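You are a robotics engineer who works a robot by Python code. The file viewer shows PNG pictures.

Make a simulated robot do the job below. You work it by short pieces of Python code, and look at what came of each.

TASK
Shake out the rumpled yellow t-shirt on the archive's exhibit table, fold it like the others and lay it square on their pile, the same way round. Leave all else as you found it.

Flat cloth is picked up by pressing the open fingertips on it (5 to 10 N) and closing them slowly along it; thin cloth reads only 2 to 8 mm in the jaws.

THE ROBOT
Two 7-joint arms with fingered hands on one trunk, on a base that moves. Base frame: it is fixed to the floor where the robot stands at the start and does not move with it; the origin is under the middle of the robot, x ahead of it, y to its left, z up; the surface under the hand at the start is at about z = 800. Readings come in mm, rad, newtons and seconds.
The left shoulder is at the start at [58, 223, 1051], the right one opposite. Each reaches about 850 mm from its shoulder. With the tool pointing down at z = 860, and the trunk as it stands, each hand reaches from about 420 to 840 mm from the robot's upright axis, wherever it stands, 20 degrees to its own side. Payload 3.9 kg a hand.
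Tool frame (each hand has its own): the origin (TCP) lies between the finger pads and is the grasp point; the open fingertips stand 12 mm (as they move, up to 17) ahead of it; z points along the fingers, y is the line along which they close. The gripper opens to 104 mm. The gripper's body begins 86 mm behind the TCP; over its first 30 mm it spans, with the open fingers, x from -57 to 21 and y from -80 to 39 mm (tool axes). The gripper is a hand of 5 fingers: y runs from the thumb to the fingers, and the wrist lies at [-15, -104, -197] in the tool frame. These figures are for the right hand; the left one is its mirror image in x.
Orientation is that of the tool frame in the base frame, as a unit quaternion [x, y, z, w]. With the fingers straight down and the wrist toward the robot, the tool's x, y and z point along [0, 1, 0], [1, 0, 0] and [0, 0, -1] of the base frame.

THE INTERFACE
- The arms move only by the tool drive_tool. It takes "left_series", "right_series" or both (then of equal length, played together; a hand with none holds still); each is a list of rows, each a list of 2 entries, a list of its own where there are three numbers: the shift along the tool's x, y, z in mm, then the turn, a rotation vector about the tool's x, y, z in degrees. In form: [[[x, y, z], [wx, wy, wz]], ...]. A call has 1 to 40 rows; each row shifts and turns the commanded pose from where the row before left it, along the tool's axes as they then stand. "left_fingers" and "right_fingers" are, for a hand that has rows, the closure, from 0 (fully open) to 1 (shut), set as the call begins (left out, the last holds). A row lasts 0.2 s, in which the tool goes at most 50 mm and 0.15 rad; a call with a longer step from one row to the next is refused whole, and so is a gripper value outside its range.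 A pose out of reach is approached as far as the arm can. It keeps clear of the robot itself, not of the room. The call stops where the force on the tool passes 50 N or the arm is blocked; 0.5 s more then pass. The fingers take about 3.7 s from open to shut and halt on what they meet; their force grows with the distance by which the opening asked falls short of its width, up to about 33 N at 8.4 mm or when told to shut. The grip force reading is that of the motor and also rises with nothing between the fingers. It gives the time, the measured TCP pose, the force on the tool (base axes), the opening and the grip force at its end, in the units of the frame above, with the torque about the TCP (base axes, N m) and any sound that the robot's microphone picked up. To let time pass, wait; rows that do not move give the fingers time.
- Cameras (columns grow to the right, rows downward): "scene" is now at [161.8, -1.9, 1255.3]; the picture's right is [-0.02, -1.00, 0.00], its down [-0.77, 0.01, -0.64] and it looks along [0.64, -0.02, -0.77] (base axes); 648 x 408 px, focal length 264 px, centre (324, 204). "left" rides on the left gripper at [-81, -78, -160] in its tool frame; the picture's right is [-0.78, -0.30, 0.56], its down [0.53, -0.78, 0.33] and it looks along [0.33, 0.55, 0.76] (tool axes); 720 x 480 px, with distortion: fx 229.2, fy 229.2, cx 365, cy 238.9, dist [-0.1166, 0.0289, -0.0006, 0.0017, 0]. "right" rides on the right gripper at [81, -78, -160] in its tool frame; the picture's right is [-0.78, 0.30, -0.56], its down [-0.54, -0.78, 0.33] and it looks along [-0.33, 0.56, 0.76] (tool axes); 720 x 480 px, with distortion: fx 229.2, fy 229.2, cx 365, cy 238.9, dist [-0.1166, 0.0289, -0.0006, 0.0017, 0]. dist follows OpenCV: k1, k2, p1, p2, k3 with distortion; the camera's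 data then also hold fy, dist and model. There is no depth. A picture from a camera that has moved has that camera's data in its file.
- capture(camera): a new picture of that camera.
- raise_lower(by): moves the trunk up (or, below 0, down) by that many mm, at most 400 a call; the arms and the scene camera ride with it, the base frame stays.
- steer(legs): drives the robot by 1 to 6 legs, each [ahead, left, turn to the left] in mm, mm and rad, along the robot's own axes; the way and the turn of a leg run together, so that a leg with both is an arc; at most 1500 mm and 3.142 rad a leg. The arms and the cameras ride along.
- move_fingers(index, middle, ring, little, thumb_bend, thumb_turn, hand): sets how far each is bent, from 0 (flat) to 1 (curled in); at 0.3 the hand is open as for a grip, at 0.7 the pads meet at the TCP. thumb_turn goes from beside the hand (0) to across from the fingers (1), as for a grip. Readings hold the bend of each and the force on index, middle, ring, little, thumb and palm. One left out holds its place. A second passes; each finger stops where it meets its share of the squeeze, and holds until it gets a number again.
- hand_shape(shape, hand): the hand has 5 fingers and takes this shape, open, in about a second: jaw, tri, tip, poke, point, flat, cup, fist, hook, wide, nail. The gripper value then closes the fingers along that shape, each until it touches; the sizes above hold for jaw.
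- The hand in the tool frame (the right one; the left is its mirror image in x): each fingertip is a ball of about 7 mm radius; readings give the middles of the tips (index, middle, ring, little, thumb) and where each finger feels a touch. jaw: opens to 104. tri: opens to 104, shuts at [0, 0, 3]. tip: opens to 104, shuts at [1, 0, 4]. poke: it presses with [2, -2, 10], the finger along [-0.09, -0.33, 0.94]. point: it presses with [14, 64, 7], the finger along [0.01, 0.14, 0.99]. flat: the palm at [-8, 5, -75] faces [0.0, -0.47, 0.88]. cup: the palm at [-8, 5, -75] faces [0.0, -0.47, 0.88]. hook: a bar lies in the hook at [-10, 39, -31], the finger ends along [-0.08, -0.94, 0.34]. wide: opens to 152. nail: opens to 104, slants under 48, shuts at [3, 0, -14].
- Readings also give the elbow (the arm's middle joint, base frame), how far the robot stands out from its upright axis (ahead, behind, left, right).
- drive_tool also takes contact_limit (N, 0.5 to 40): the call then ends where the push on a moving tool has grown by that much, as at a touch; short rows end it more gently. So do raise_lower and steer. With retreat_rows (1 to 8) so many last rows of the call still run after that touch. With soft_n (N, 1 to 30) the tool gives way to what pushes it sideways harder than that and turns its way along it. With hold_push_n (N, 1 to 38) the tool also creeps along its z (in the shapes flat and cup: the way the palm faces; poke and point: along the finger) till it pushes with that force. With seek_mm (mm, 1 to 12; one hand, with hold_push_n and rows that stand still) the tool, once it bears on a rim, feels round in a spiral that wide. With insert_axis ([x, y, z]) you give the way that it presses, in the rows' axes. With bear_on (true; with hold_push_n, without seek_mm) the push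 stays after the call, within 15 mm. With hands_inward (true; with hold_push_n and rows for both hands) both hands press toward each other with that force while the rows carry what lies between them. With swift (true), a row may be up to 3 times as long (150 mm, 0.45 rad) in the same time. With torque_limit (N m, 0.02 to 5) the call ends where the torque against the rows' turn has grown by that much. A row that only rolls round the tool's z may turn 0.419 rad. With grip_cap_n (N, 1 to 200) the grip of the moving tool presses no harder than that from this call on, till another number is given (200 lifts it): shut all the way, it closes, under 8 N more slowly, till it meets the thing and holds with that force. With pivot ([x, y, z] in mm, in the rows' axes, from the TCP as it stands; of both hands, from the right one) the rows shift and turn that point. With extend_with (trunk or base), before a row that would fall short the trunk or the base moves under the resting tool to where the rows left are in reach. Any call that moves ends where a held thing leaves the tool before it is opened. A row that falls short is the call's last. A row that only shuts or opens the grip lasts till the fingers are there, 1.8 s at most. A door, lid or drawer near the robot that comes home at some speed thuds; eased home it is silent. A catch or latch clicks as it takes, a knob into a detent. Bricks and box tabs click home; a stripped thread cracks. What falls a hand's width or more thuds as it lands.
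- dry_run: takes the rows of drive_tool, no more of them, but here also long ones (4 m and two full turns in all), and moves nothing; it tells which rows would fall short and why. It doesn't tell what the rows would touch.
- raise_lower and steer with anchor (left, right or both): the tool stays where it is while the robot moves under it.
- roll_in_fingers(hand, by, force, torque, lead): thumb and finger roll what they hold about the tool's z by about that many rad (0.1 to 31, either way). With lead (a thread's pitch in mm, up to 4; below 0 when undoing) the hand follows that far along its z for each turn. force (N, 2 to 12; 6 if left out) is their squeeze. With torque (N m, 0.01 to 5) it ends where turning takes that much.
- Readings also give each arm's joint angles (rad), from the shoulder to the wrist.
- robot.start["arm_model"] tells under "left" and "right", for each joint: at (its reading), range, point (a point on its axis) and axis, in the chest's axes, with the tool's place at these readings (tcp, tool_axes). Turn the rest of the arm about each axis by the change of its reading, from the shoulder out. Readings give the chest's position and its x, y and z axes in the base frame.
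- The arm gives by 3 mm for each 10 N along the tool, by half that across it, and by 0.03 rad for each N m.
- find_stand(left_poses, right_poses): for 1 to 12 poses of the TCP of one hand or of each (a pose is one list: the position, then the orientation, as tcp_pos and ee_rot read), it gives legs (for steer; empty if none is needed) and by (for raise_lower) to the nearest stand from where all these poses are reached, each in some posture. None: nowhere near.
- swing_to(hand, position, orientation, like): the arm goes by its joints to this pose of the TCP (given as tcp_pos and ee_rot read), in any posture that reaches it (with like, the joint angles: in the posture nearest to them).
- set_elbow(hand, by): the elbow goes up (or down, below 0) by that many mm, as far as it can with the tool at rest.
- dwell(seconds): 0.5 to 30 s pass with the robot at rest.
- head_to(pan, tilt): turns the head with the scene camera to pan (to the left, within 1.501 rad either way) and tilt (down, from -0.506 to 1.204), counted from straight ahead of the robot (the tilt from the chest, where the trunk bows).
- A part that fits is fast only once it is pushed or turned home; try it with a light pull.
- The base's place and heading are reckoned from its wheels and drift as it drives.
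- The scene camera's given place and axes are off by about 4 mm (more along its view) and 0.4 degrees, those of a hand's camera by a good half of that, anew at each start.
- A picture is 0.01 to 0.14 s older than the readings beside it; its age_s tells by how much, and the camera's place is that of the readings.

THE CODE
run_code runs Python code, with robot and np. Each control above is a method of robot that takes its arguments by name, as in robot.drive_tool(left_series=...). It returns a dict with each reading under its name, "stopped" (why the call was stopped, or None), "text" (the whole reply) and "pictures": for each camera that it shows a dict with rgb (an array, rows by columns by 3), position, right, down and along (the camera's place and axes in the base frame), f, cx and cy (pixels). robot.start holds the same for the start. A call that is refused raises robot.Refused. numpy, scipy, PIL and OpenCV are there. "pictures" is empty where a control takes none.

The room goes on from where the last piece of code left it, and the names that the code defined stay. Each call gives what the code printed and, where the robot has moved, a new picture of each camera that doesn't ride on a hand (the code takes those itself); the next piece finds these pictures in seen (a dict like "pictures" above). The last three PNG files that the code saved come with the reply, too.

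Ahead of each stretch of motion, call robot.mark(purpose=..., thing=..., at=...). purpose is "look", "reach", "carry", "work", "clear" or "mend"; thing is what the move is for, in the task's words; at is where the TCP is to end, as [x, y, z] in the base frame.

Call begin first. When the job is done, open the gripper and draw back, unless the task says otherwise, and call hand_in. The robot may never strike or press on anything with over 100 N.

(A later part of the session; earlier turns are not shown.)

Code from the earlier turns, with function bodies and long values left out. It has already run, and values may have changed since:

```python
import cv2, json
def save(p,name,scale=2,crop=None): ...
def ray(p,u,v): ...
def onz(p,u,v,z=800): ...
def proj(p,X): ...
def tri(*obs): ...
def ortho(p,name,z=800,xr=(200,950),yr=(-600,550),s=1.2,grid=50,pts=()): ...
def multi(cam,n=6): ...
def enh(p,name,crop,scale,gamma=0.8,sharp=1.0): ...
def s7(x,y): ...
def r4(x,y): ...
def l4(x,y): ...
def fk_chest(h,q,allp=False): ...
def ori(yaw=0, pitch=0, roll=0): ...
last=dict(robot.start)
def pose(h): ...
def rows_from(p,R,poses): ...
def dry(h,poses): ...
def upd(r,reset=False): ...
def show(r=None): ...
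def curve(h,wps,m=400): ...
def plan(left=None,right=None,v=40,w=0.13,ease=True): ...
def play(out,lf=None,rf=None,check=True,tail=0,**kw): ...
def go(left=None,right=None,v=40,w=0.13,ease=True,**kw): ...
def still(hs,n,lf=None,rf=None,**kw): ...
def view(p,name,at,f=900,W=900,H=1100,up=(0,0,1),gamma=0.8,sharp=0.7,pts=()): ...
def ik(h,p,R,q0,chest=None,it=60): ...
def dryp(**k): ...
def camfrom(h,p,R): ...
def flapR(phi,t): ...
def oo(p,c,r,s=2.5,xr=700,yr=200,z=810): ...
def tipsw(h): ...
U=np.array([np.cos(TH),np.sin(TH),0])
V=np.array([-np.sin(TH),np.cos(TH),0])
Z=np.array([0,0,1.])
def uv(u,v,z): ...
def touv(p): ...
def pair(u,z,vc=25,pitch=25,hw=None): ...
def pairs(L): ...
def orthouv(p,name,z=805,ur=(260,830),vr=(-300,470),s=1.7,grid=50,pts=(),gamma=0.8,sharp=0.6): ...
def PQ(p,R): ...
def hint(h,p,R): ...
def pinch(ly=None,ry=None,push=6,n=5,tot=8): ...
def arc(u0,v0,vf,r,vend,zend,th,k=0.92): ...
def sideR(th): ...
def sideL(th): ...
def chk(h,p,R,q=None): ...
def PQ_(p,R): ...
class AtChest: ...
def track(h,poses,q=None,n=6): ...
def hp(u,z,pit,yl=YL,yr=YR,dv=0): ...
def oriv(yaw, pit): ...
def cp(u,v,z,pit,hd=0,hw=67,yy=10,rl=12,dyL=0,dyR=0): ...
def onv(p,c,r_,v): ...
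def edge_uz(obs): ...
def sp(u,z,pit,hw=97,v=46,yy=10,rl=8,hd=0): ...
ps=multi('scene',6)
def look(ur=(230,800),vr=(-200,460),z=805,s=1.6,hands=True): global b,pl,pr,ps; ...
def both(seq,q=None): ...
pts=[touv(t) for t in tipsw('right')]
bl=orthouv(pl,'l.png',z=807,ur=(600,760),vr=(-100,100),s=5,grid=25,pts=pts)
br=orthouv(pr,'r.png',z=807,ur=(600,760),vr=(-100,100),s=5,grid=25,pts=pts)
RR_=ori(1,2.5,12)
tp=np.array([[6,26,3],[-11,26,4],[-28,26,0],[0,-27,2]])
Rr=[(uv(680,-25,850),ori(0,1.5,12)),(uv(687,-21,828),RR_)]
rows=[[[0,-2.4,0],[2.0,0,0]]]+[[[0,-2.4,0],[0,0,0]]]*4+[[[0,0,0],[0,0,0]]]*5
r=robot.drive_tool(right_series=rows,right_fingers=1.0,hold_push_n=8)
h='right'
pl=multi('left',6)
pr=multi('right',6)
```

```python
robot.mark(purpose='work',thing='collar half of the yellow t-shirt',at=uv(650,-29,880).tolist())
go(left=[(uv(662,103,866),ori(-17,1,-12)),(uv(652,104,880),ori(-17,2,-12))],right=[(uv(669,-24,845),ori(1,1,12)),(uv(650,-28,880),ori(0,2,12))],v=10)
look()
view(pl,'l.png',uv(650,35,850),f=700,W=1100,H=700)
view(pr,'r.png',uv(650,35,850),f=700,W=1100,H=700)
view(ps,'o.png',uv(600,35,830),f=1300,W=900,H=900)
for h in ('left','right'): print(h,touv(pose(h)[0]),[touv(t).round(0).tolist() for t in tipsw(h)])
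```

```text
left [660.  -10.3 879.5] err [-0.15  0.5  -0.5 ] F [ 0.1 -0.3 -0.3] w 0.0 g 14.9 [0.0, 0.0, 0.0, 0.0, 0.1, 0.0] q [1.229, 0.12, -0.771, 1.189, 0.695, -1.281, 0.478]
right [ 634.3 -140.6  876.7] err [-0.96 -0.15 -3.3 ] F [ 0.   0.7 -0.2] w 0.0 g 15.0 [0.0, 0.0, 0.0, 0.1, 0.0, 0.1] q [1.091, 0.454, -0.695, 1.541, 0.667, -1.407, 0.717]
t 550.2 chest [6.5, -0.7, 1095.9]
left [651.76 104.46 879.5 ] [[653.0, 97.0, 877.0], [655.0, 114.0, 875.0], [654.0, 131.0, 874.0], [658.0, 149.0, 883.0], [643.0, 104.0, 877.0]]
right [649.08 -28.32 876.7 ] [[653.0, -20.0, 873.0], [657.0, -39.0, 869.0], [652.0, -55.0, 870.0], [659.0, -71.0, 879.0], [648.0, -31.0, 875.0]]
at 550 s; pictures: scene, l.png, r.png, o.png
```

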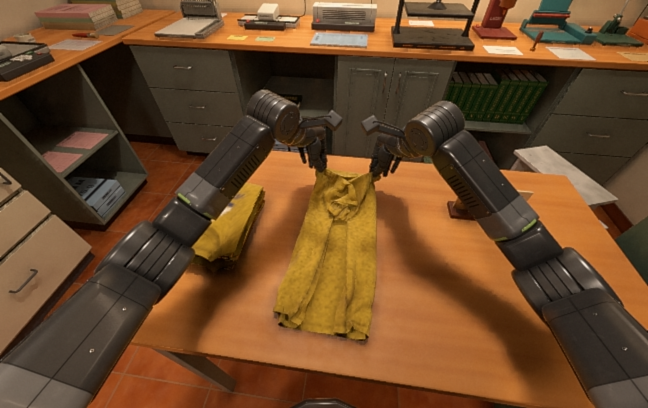

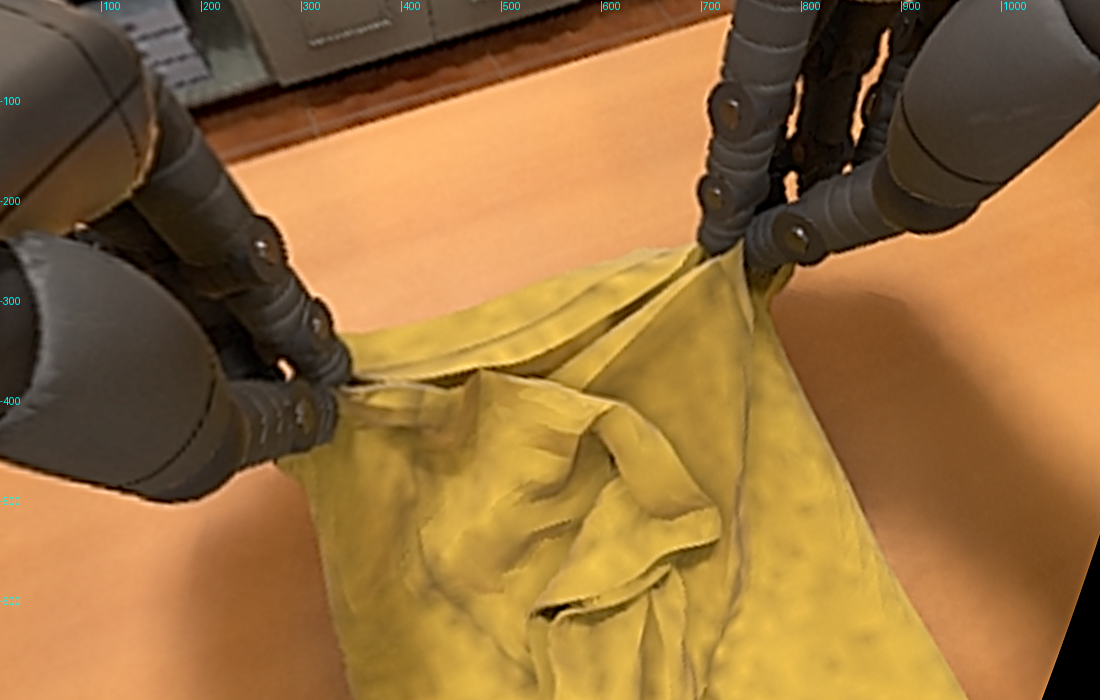

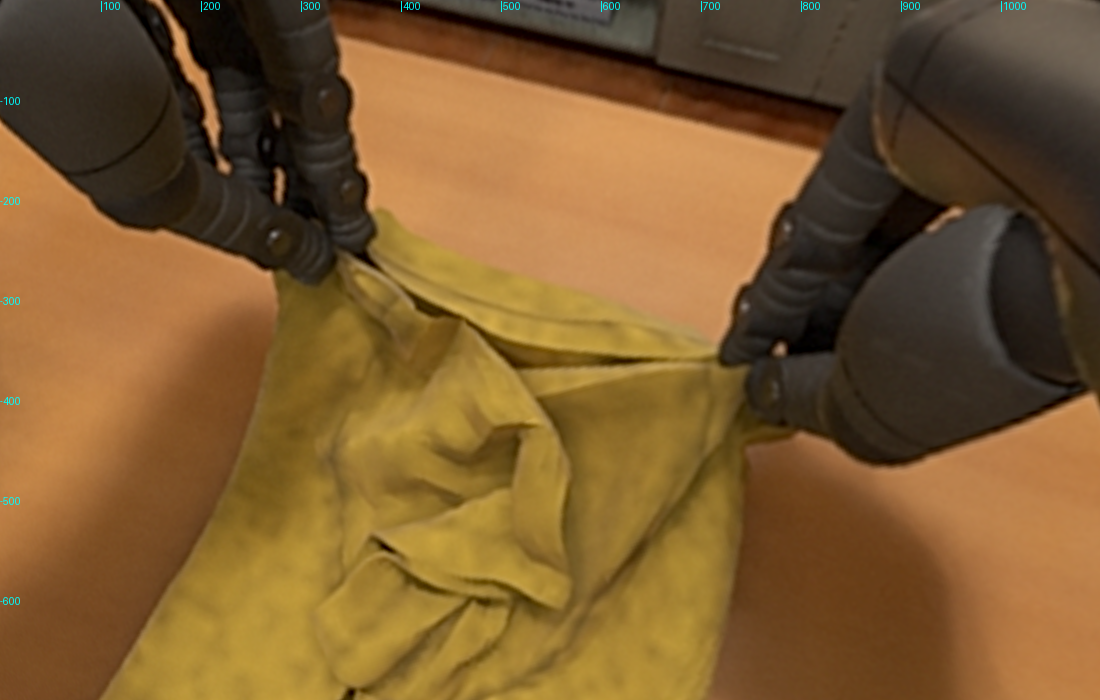

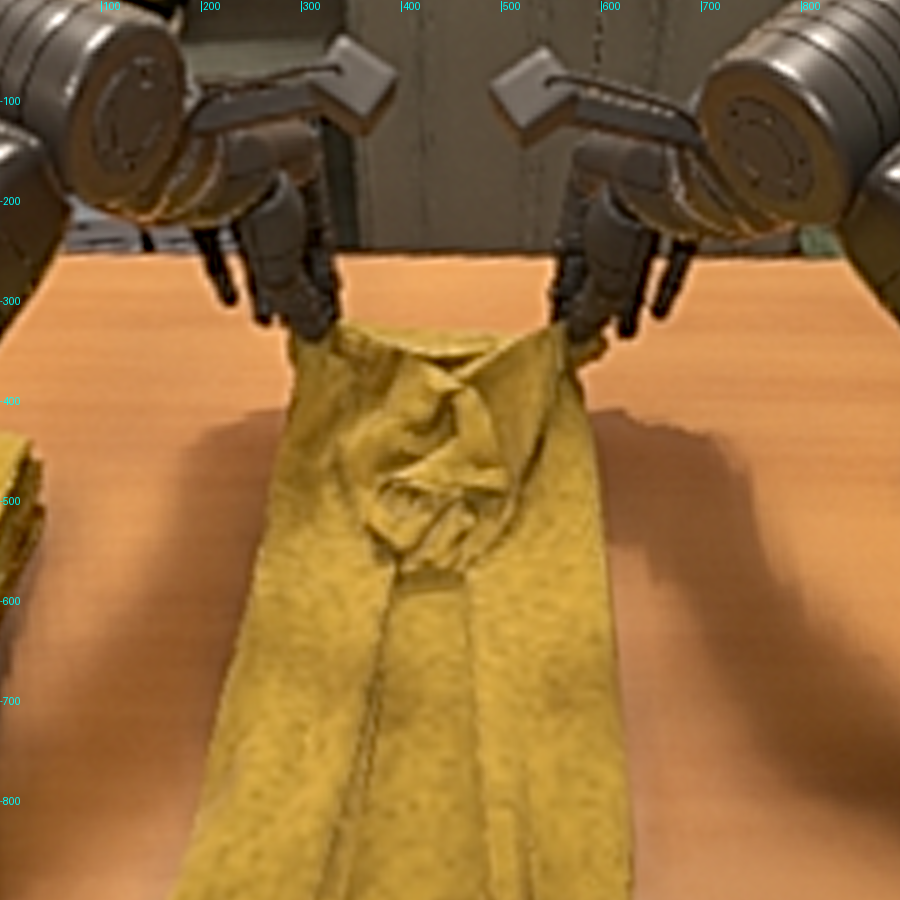

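```python
psA=ps
L=[(uv(630,104,905),ori(-17,6,-12)),(uv(605,104,925),ori(-17,12,-12))]
Rr=[(uv(628,-27,905),ori(-1,6,12)),(uv(603,-27,925),ori(-1,12,12))]
print(dryp(left=L,right=Rr,v=14))
robot.mark(purpose='work',thing='collar half of the yellow t-shirt',at=uv(380,114,925).tolist())
go(left=L,right=Rr,v=14)
if min(last['left_finger_force'],last['right_finger_force'])>10:
    r=robot.steer(legs=[[-220,49,0]]); upd(r,True); show(r); print(r['text'][:600]); print(last['robot x, y, heading'])
look(ur=(180,800))
view(pl,'l.png',uv(440,45,860),f=600,W=1100,H=800)
view(pr,'r.png',uv(440,45,860),f=600,W=1100,H=800)
orthouv(ps,'o.png',z=803,ur=(180,820),vr=(-350,480),s=1.3)
for h in ('left','right'): print(h,touv(pose(h)[0]))
```

```text
(6, ['every row is in reach', ('left', [1.13, 0.24, -0.76, 1.6, 0.58, -1.34, 0.67], np.float64(0.0)), ('right', [1.03, 0.52, -0.68, 1.88, 0.52, -1.49, 0.91], np.float64(0.0))])
left [613.6  -1.8 924.4] err [-0.27  0.84 -0.6 ] F [ 0.  -0.5 -0.3] w 0.0 g 15.2 [0.1, 0.0, 0.1, 0.0, 0.0, 0.0] q [1.126, 0.239, -0.749, 1.609, 0.579, -1.353, 0.661]
right [ 588.8 -132.   921.3] err [-0.35 -0.7  -3.7 ] F [ 0.   0.5 -0.4] w 0.0 g 14.7 [0.0, 0.0, 0.1, 0.0, 0.0, 0.0] q [1.021, 0.524, -0.675, 1.887, 0.524, -1.491, 0.901]
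t 552.2 chest [6.1, -0.6, 1095.9]
left [392.9  47.3 922.2] err [0. 0. 0.] F [ 0.  -0.2 -0.6] w 0.0 g 15.4 [0.0, 0.1, 0.0, 0.0, 0.0, 0.0] q [1.126, 0.237, -0.75, 1.606, 0.578, -1.349, 0.66]
right [368.4 -81.9 919.9] err [0. 0. 0.] F [-0.1  0.3 -0.4] w 0.0 g 14.5 [0.1, 0.1, 0.0, 0.1, 0.0, 0.1] q [1.021, 0.522, -0.675, 1.883, 0.522, -1.487, 0.899]
t 554.2 chest [-215.0, 48.5, 1095.8]
time: 554.2
left_tcp_pos: [392.9, 47.3, 922.2]
left_ee_rot: [0.789, 0.596, -0.023, 0.144]
left_force: [0.0, -0.2, -0.6]
left_ft_torque: [0.0, 0.0, 0.02]
left_gripper_width: 0.0
left_finger_force: 15.4
left_shape: jaw
left_bend: [0.7, 0.71, 0.72, 0.72, 0.7, 1.0]
left_finger forces: [0.0, 0.1, 0.0, 0.0, 0.0, 0.0]
left_fingertips: [[-6.4, 2.0, 4.1], [11.0, 1.9, 2.5], [27.0, -1.3, -0.4], [43.6, 1.3, -12.4], [-1.0, -8.5, 2.8]]
left_joint angles: [1.126, 0.237, -0.75, 1.606, 0.578, -1.349, 0.66]
left_elbow: [100.0, 337.0, 933.0]
right_tcp_pos: [368.4, -81.9, 919.9]
right_ee_rot: [0.713, 0.686, 0.145
[-226.1, 50.5, 0.002]
left [378.72 114.81 922.2 ]
right [377.02 -16.68 919.9 ]
at 554 s; pictures: scene, l.png, r.png, o.png
```

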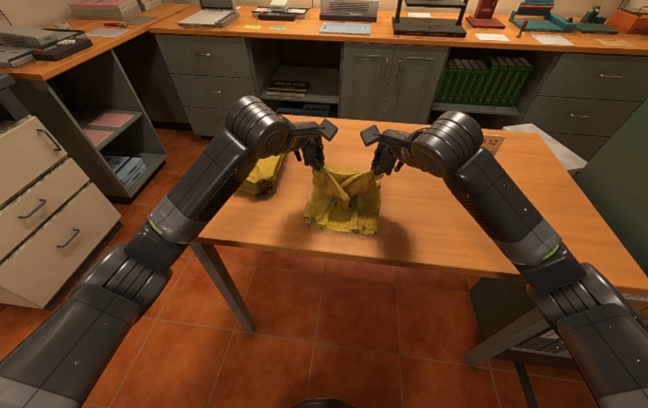

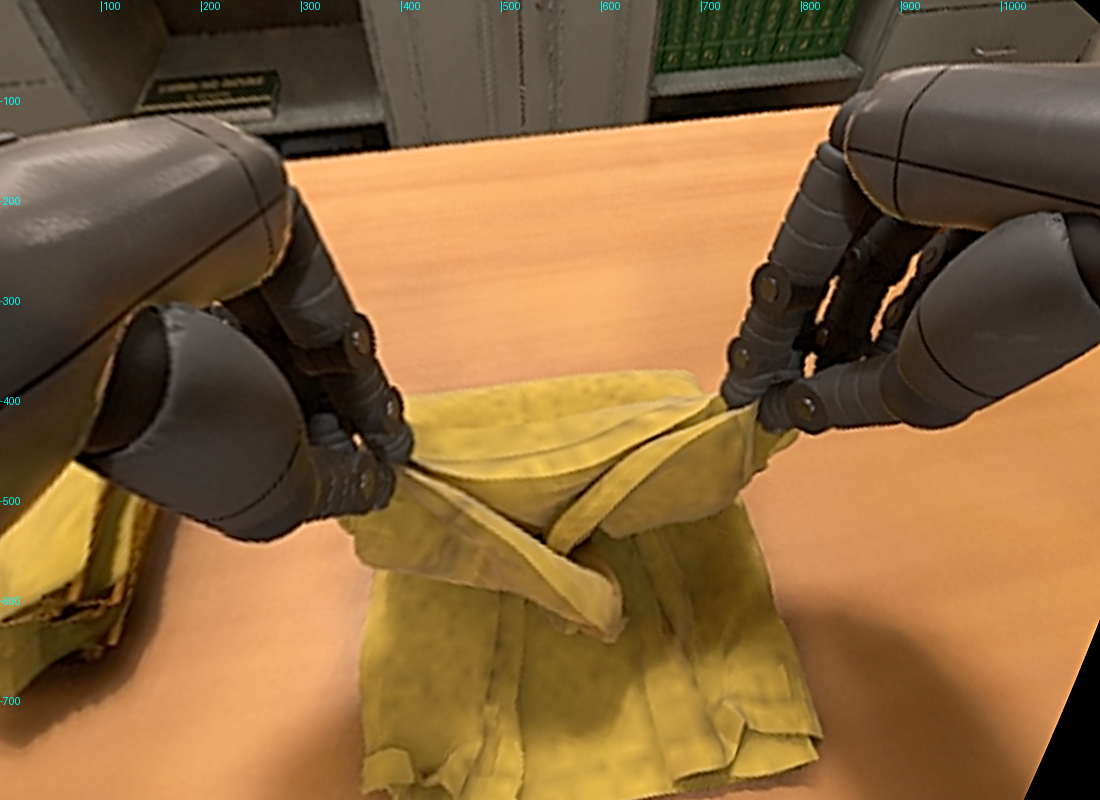

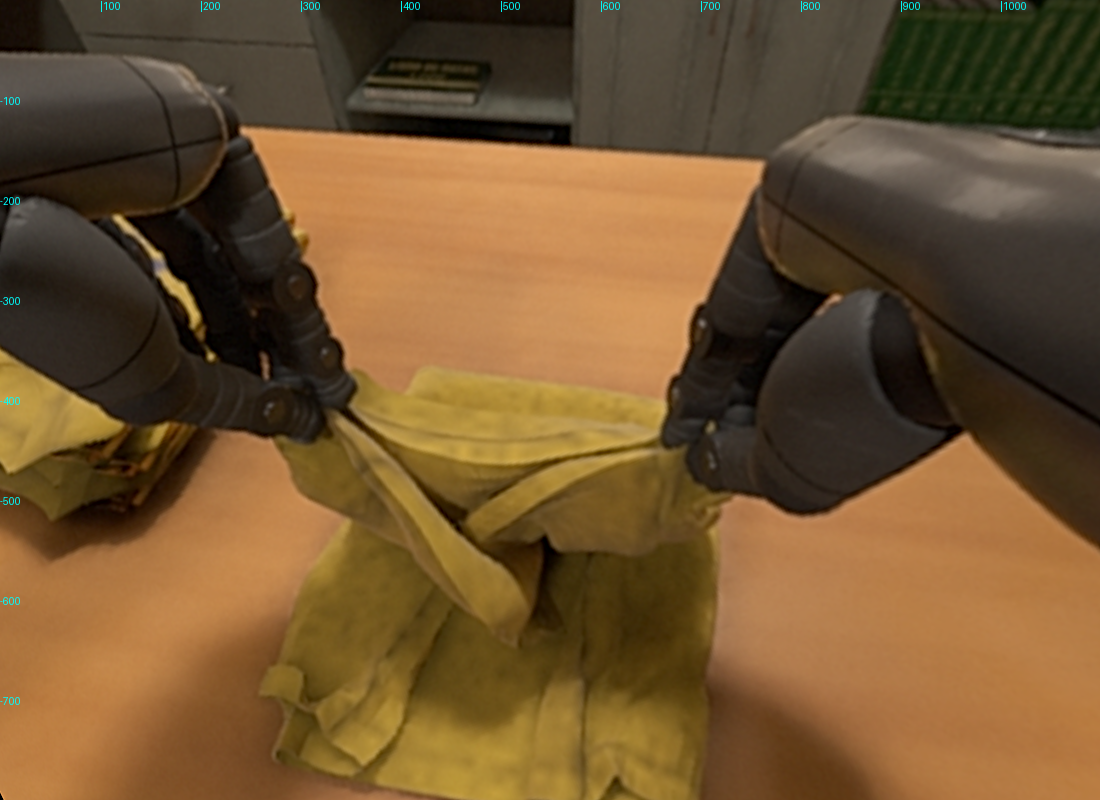

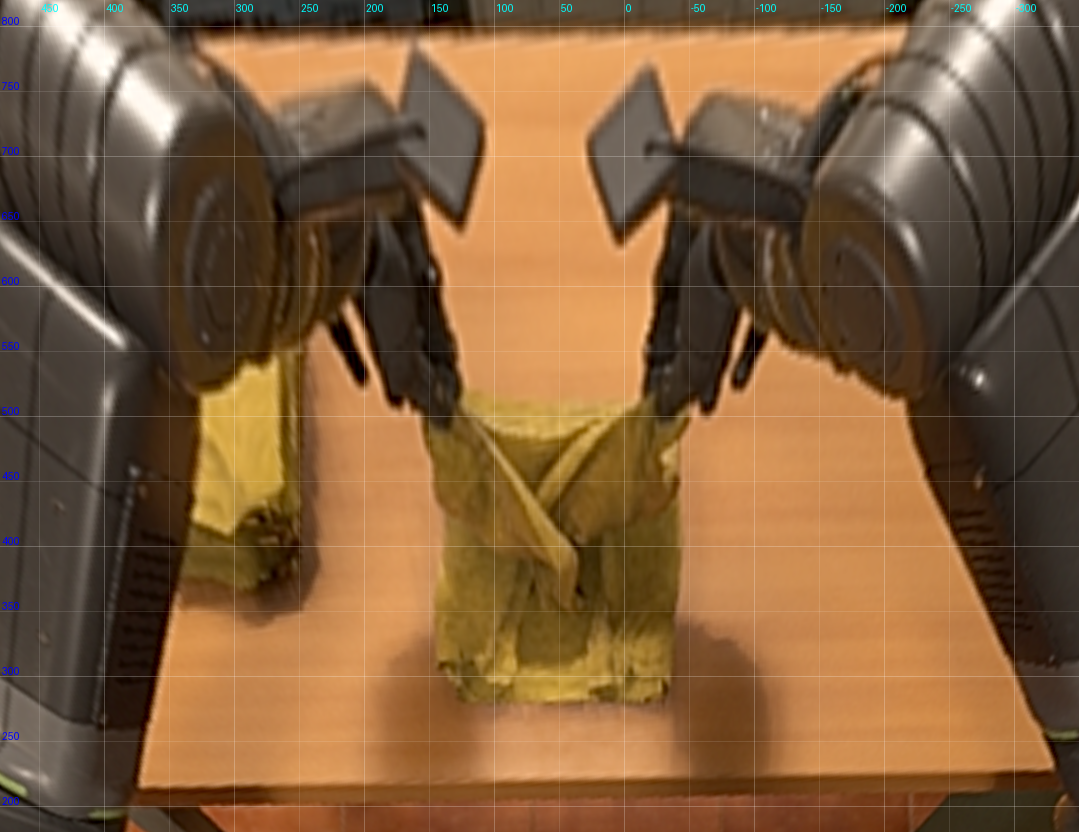

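```python
pts=[touv(pose('left')[0]),touv(pose('right')[0])]
orthouv(pl,'l.png',z=812,ur=(200,580),vr=(-120,220),s=2.5,pts=pts)
orthouv(pr,'r.png',z=812,ur=(200,580),vr=(-120,220),s=2.5,pts=pts)
view(ps,'o.png',uv(370,48,850),f=1700,W=900,H=800)
print(touv(np.array(pl['position'])),touv(np.array(pr['position'])),touv(np.array(ps['position'])))
```

```text
[ 260.94   79.01 1078.8 ] [ 257.07   14.05 1076.2 ] [ -94.58   31.35 1301.9 ]
at 554 s; pictures: l.png, r.png, o.png
```

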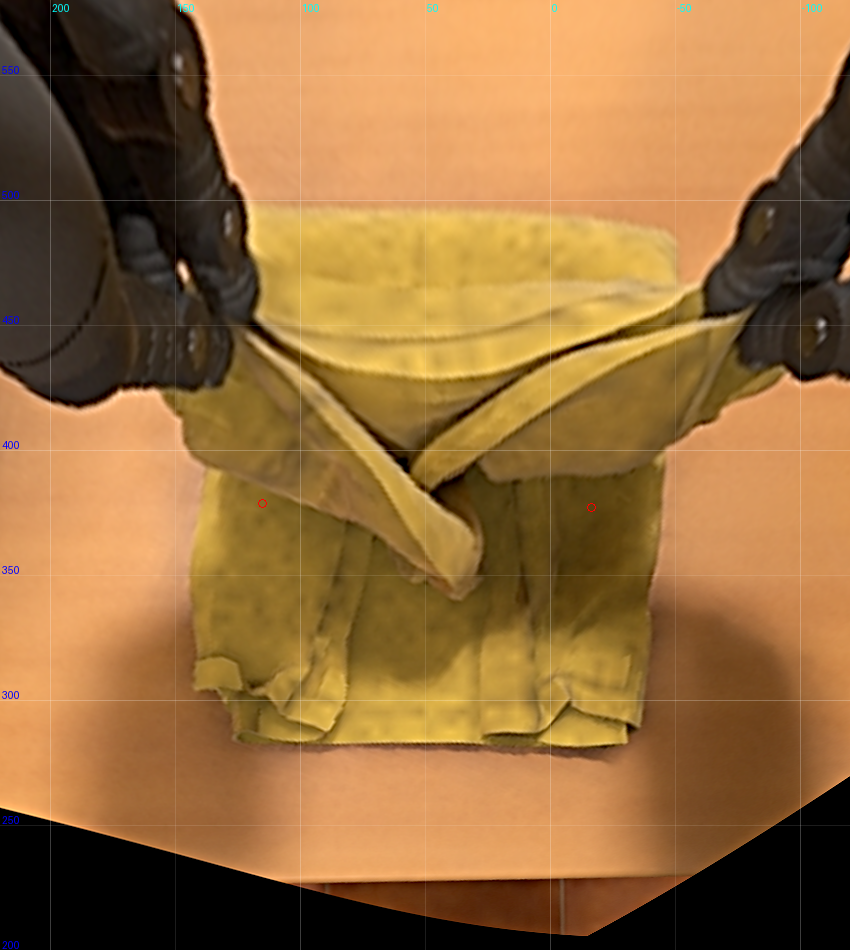

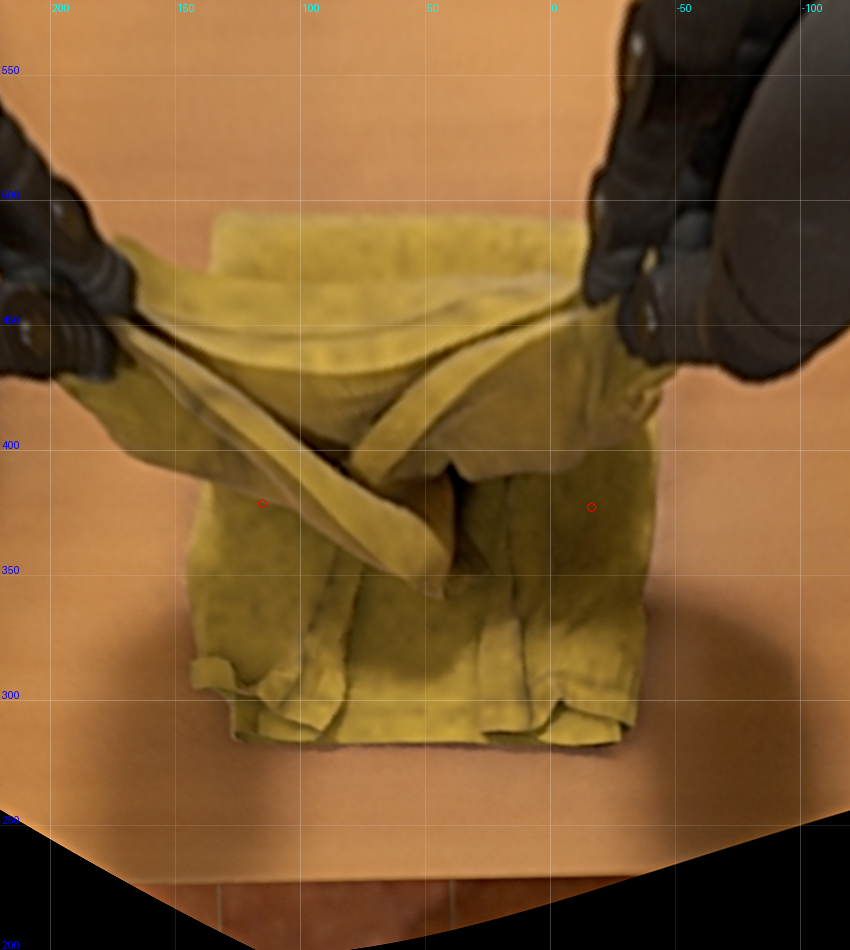

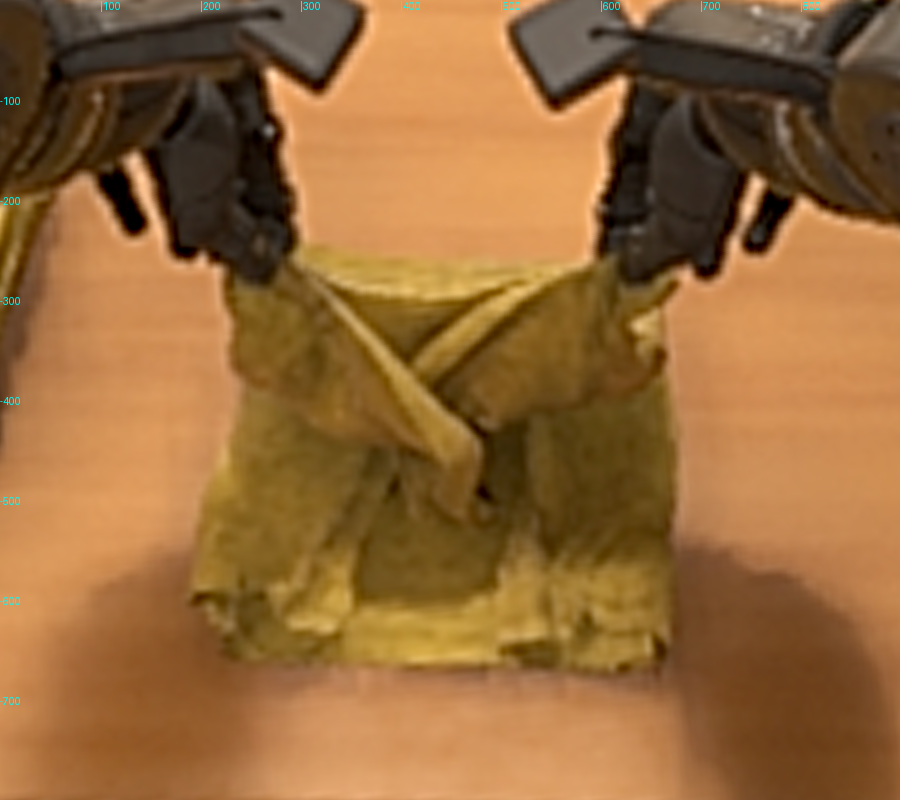

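```python
def sh(u,z,pit,vc=50,hw=65.5,du=1): return (uv(u+du,vc+hw,z),ori(-17,pit,-12)),(uv(u-du,vc-hw,z),ori(-1,pit,12))
W=[sh(374,885,16,49),sh(358,856,21,50),sh(338,840,25,51)]
L=[w[0] for w in W]; Rr=[w[1] for w in W]
print(dryp(left=L,right=Rr,v=12))
robot.mark(purpose='work',thing='collar half of the yellow t-shirt',at=L[-1][0].tolist())
go(left=L,right=Rr,v=12)
def look3(z=815,ur=(200,580),vr=(-120,220),s=2.5,at=None):
    global ps,pl,pr,bl,br
    ps=multi('scene',6); pl=multi('left',5); pr=multi('right',5)
    pts=[touv(pose('left')[0]),touv(pose('right')[0])]
    bl=orthouv(pl,'l.png',z=z,ur=ur,vr=vr,s=s,pts=pts)
    br=orthouv(pr,'r.png',z=z,ur=ur,vr=vr,s=s,pts=pts)
    view(ps,'o.png',uv(340,48,825) if at is None else at,f=1700,W=900,H=800)
    for h in ('left','right'): print(h,touv(pose(h)[0]),[touv(t).round(0).tolist() for t in tipsw(h)])
    print('cams',touv(np.array(pl['position'])),touv(np.array(pr['position'])),touv(np.array(ps['position'])))
look3()
```

```text
(9, ['every row is in reach', ('left', [0.78, 0.35, -0.8, 1.85, 0.2, -1.06, 0.81], np.float64(0.0)), ('right', [0.68, 0.58, -0.77, 2.07, 0.04, -1.25, 1.1], np.float64(0.0))])
left [351.1  56.5 841.9] err [-2.98  0.64  1.9 ] F [ 0.1 -0.2 -0.2] w 0.0 g 15.1 [0.0, 0.0, 0.1, 0.0, 0.1, 0.0] q [0.77, 0.34, -0.791, 1.857, 0.192, -1.077, 0.806]
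right [327.6 -72.5 841.6] err [-1.76  0.3   1.6 ] F [-0.2  0.5  0.4] w 0.0 g 15.0 [0.0, 0.1, 0.1, 0.0, 0.0, 0.0] q [0.668, 0.576, -0.749, 2.079, 0.047, -1.239, 1.089]
t 557.6 chest [-218.5, 49.2, 1096.0]
left [335.95 116.61 841.9 ] [[339.0, 109.0, 840.0], [340.0, 126.0, 837.0], [338.0, 143.0, 836.0], [337.0, 162.0, 845.0], [329.0, 115.0, 836.0]]
right [335.21 -14.51 841.6 ] [[341.0, -7.0, 841.0], [343.0, -25.0, 836.0], [339.0, -41.0, 834.0], [340.0, -59.0, 844.0], [333.0, -16.0, 838.0]]
cams [192.99  77.39 967.5 ] [188.74  16.83 966.4 ] [ -94.89   31.4  1301.9 ]
at 563 s; pictures: scene, l.png, r.png, o.png
```

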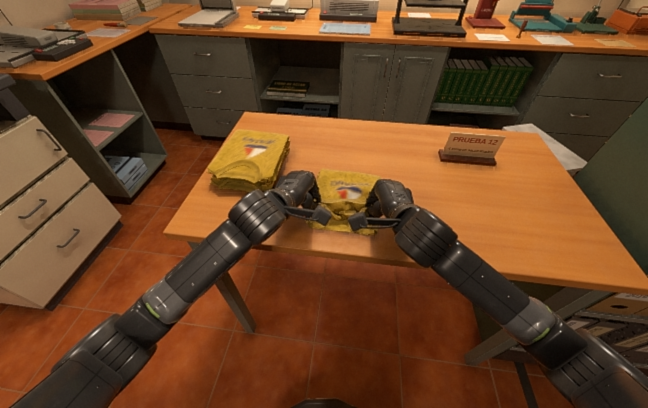

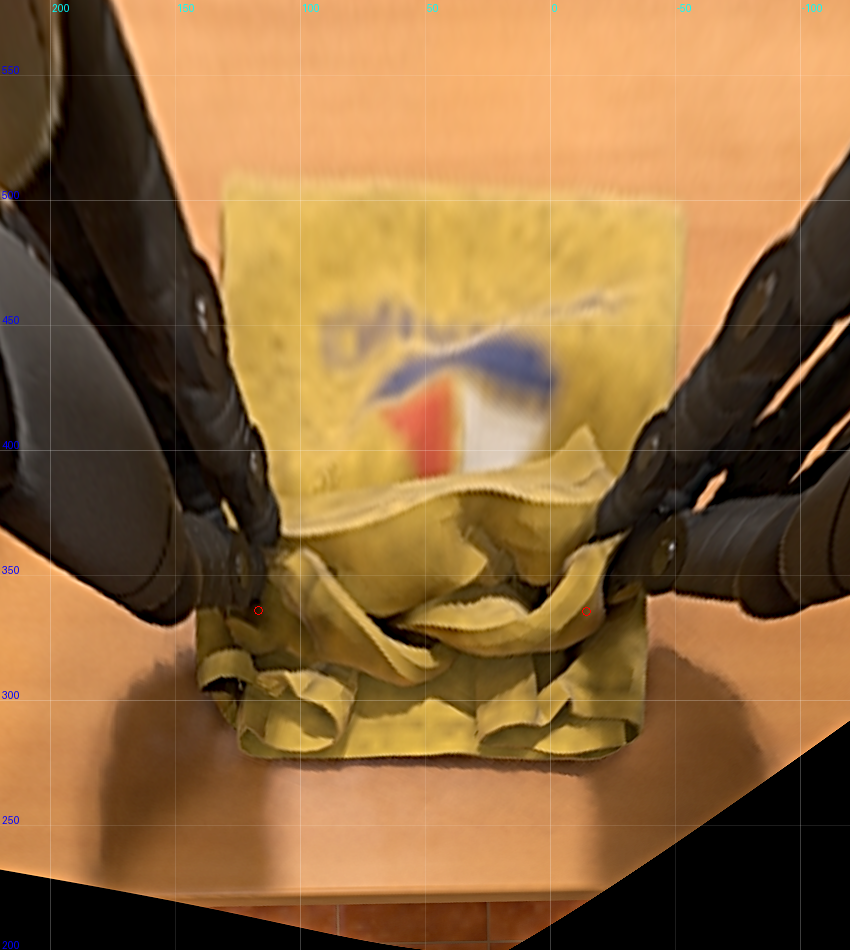

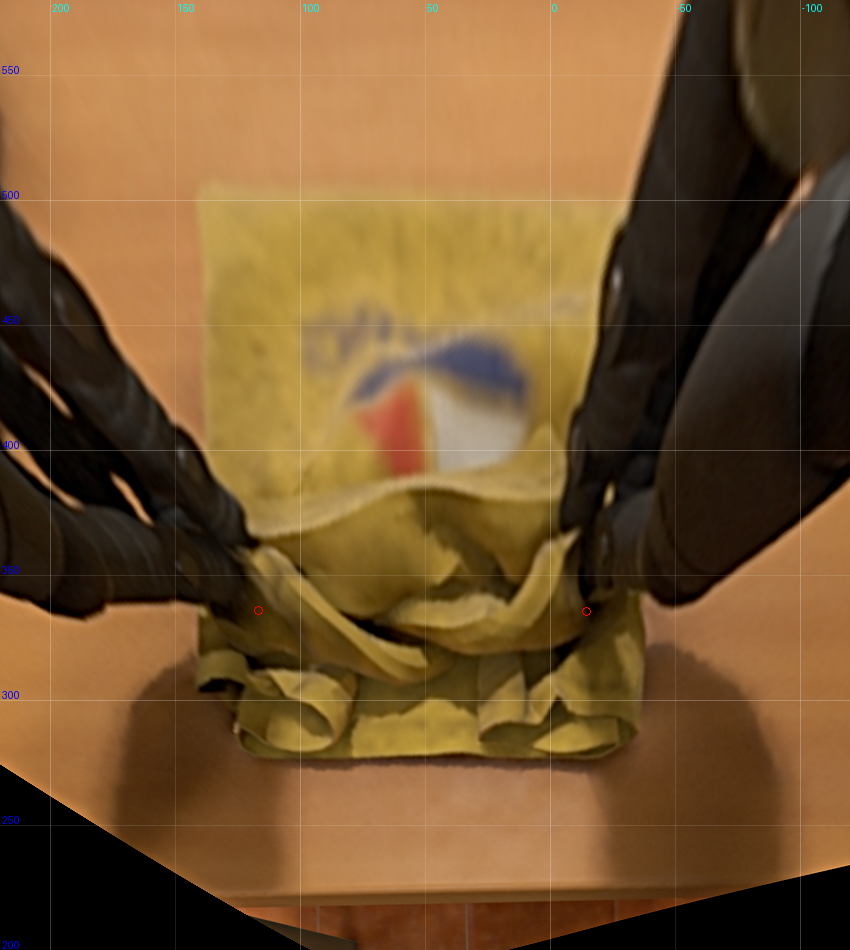

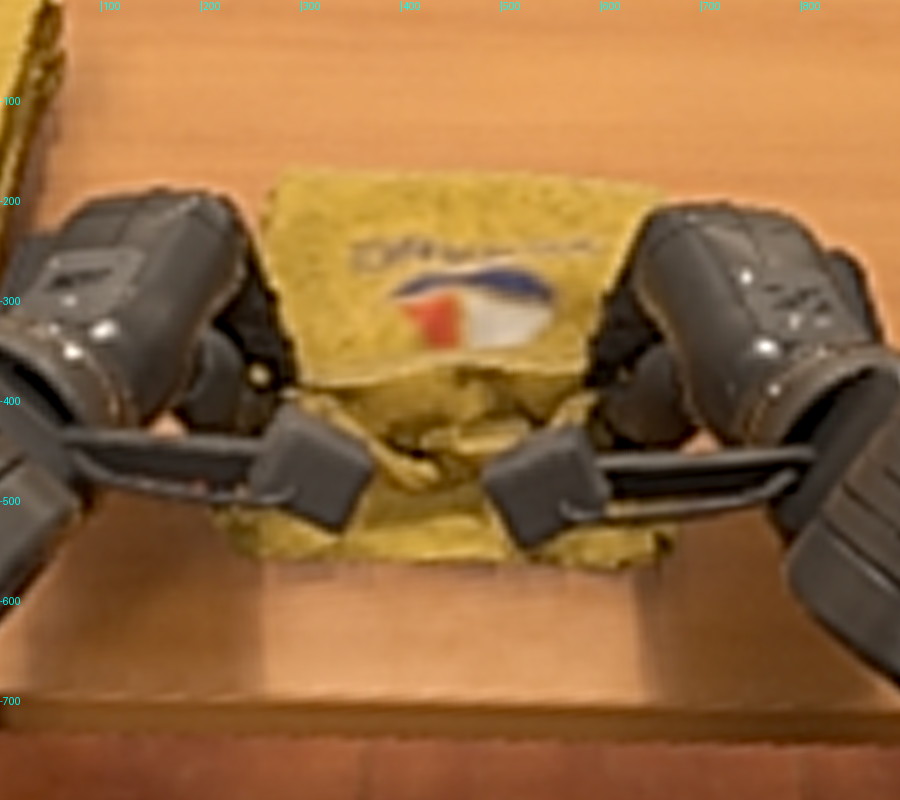

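```python
W=[sh(323,836,35,52,du=2)]
L=[w[0] for w in W]; Rr=[w[1] for w in W]
print(dryp(left=L,right=Rr,v=6,w=0.06))
robot.mark(purpose='work',thing='collar half of the yellow t-shirt',at=L[-1][0].tolist())
go(left=L,right=Rr,v=6,w=0.06)
look3(z=822)
```

```text
(3, ['every row is in reach', ('left', [0.62, 0.35, -0.78, 1.91, -0.06, -0.91, 0.89], np.float64(0.0)), ('right', [0.53, 0.56, -0.78, 2.12, -0.27, -1.15, 1.2], np.float64(0.0))])
left [337.5  59.8 838.1] err [-2.97  0.52  2.1 ] F [ 0.2 -0.1  0.6] w 0.0 g 14.8 [0.0, 0.0, 0.1, 0.0, 0.0, 0.0] q [0.621, 0.361, -0.785, 1.934, -0.061, -0.922, 0.906]
right [312.  -68.6 837.2] err [-1.78  0.44  1.2 ] F [0.1 0.6 0.5] w 0.0 g 15.3 [0.0, 0.1, 0.0, 0.0, 0.1, 0.0] q [0.538, 0.572, -0.787, 2.136, -0.269, -1.159, 1.211]
t 567.3 chest [-218.8, 49.3, 1096.1]
left [321.99 117.5  838.1 ] [[325.0, 110.0, 837.0], [327.0, 127.0, 834.0], [324.0, 144.0, 832.0], [321.0, 163.0, 840.0], [316.0, 116.0, 831.0]]
right [319.17 -13.38 837.2 ] [[324.0, -6.0, 837.0], [327.0, -24.0, 833.0], [323.0, -40.0, 829.0], [322.0, -58.0, 839.0], [318.0, -15.0, 833.0]]
cams [161.09  76.33 938.6 ] [155.43  20.91 937.6 ] [ -95.48   31.29 1302.1 ]
at 568 s; pictures: scene, l.png, r.png, o.png
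```

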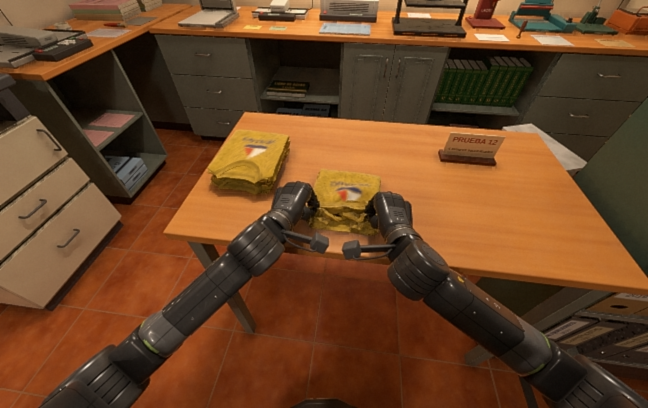

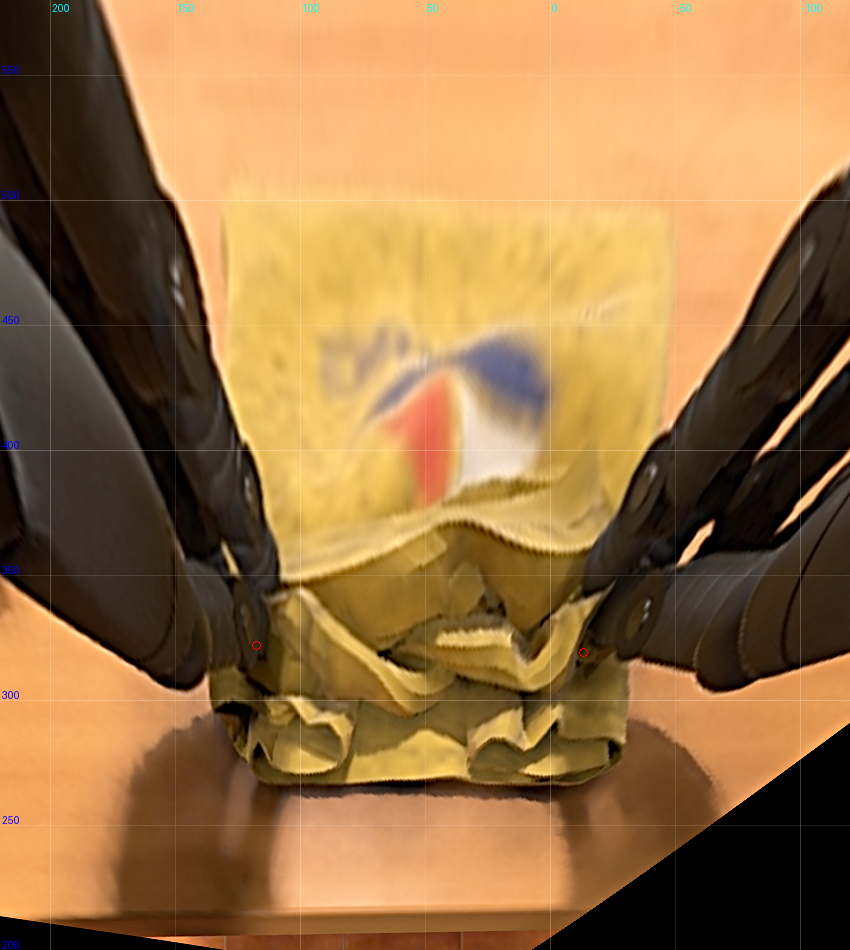

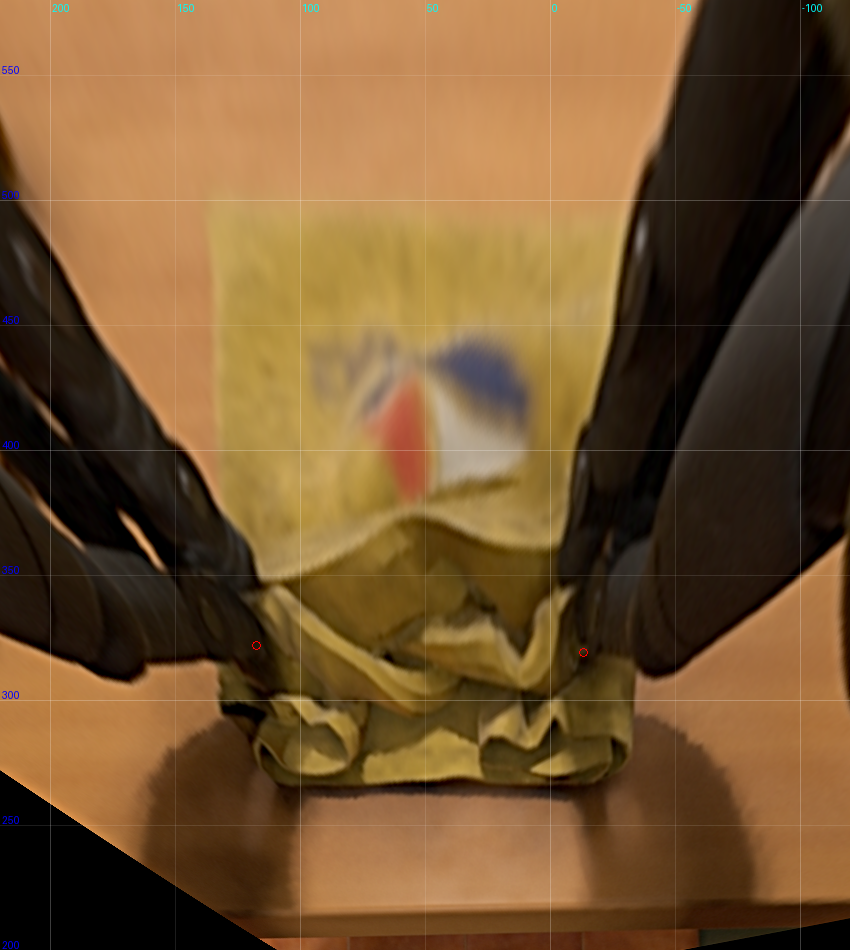

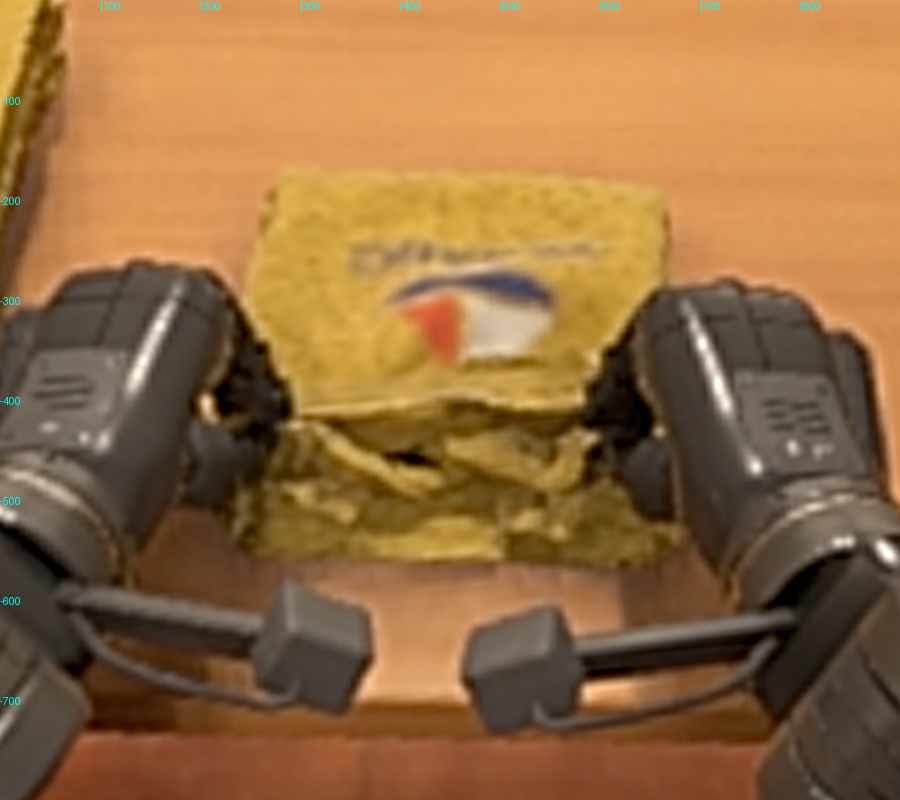

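```python
W=[sh(309,836,35,53,hw=66,du=2)]
L=[w[0] for w in W]; Rr=[w[1] for w in W]
go(left=L,right=Rr,v=5)
look3(z=822)
def orth_raw(p,z,ur,vr,s):
    H=int((ur[1]-ur[0])*s);W=int((vr[1]-vr[0])*s)
    us=ur[1]-(np.arange(H)+.5)/s; vs_=vr[1]-(np.arange(W)+.5)/s
    X=us[:,None,None]*U+vs_[None,:,None]*V+z*Z
    q=proj(p,X).astype(np.float32)
    return cv2.remap(np.asarray(p['rgb']).astype(np.float32),q[...,0]-.5,q[...,1]-.5,cv2.INTER_LINEAR)
def sweep(P,ur,vr,zs=np.arange(795,875,1.5),s=1.0,sig=5):
    C=[]
    for z in zs:
        I=[orth_raw(p,z,ur,vr,s) for p in P]
        F=[]
        for im in I:
            g=np.log(im+12); g=cv2.GaussianBlur(g,(0,0),1.2*s); g=g-cv2.GaussianBlur(g,(0,0),6*s); F.append(g)
        a,b_=F
        bl_=lambda x: cv2.GaussianBlur(x.sum(2),(0,0),sig*s)
        C.append(bl_(a*b_)/np.sqrt(bl_(a*a)*bl_(b_*b_)+1e-9))
    C=np.array(C); k=C.argmax(0); return zs[k],C.max(0)
zz,cc=sweep([pl,pr],(260,520),(-60,150))
for u_ in range(500,270,-15):
    print(u_,' '.join(('%3d'%(zz[520-u_,150-v_]-801) if cc[520-u_,150-v_]>0.6 else '  .') for v_ in range(130,-50,-15)))
```

```text
left [324.2  63.7 837.7] err [-2.74  0.51  1.7 ] F [ 0.3 -0.2  0.1] w 0.0 g 14.5 [0.0, 0.1, 0.0, 0.1, 0.0, 0.0] q [0.59, 0.379, -0.782, 1.983, -0.073, -0.941, 0.909]
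right [297.7 -65.7 837. ] err [-2.38  0.41  1.  ] F [0.4 0.6 0.2] w 0.0 g 15.2 [0.0, 0.0, 0.0, 0.1, 0.0, 0.0] q [0.508, 0.572, -0.792, 2.178, -0.295, -1.187, 1.213]
t 568.6 chest [-219.1, 49.3, 1096.1]
left [308.21 119.03 837.7 ] [[311.0, 112.0, 837.0], [313.0, 128.0, 833.0], [310.0, 145.0, 832.0], [308.0, 164.0, 839.0], [303.0, 117.0, 831.0]]
right [304.59 -13.01 837.  ] [[309.0, -6.0, 837.0], [313.0, -23.0, 832.0], [308.0, -39.0, 829.0], [307.0, -57.0, 839.0], [303.0, -14.0, 833.0]]
cams [147.47  77.59 938.4 ] [141.07  21.73 937.3 ] [ -95.7    31.36 1302.1 ]
500   .   .  19  19  19  19  19  19  19   .   .  34
485   .   .  25  24  25  24  25  24  25   .   .  39
470   .   .  28  30  30  30  30  30  30   .   .  39
455   .   .  33  36  36  34  34  34  34  58  45   .
440   .  28   .  28  33  33  31  25  31  22   .   .
425  24  31  39  34  31  33  30  30  34  28   .   .
410  52   3  30  37  36  33  33  34  34   .   .   .
395  57   .  28  28  31  55  36  31  37   .   .   .
380   .  61  21  28  31  54  39  37  39   .   .  22
365   .  72  25  30  34  37  39  37  15   .   .   .
350   .  73  19  34  36  39  39  39  21   .   .   .
335   .   .  27  30  37  37  39  42  30   .   .   .
320   .   .  36  36  39  42  42  42  39   .   .   .
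305   9  16  37  34  25  45  46  46  42  46  69  72
290  12  15  19  33  27  12  52  24  31  40  30  16
275   1   4  10   4  12  13  13  21  19  22  19  16
at 569 s; pictures: scene, l.png, r.png, o.png
```

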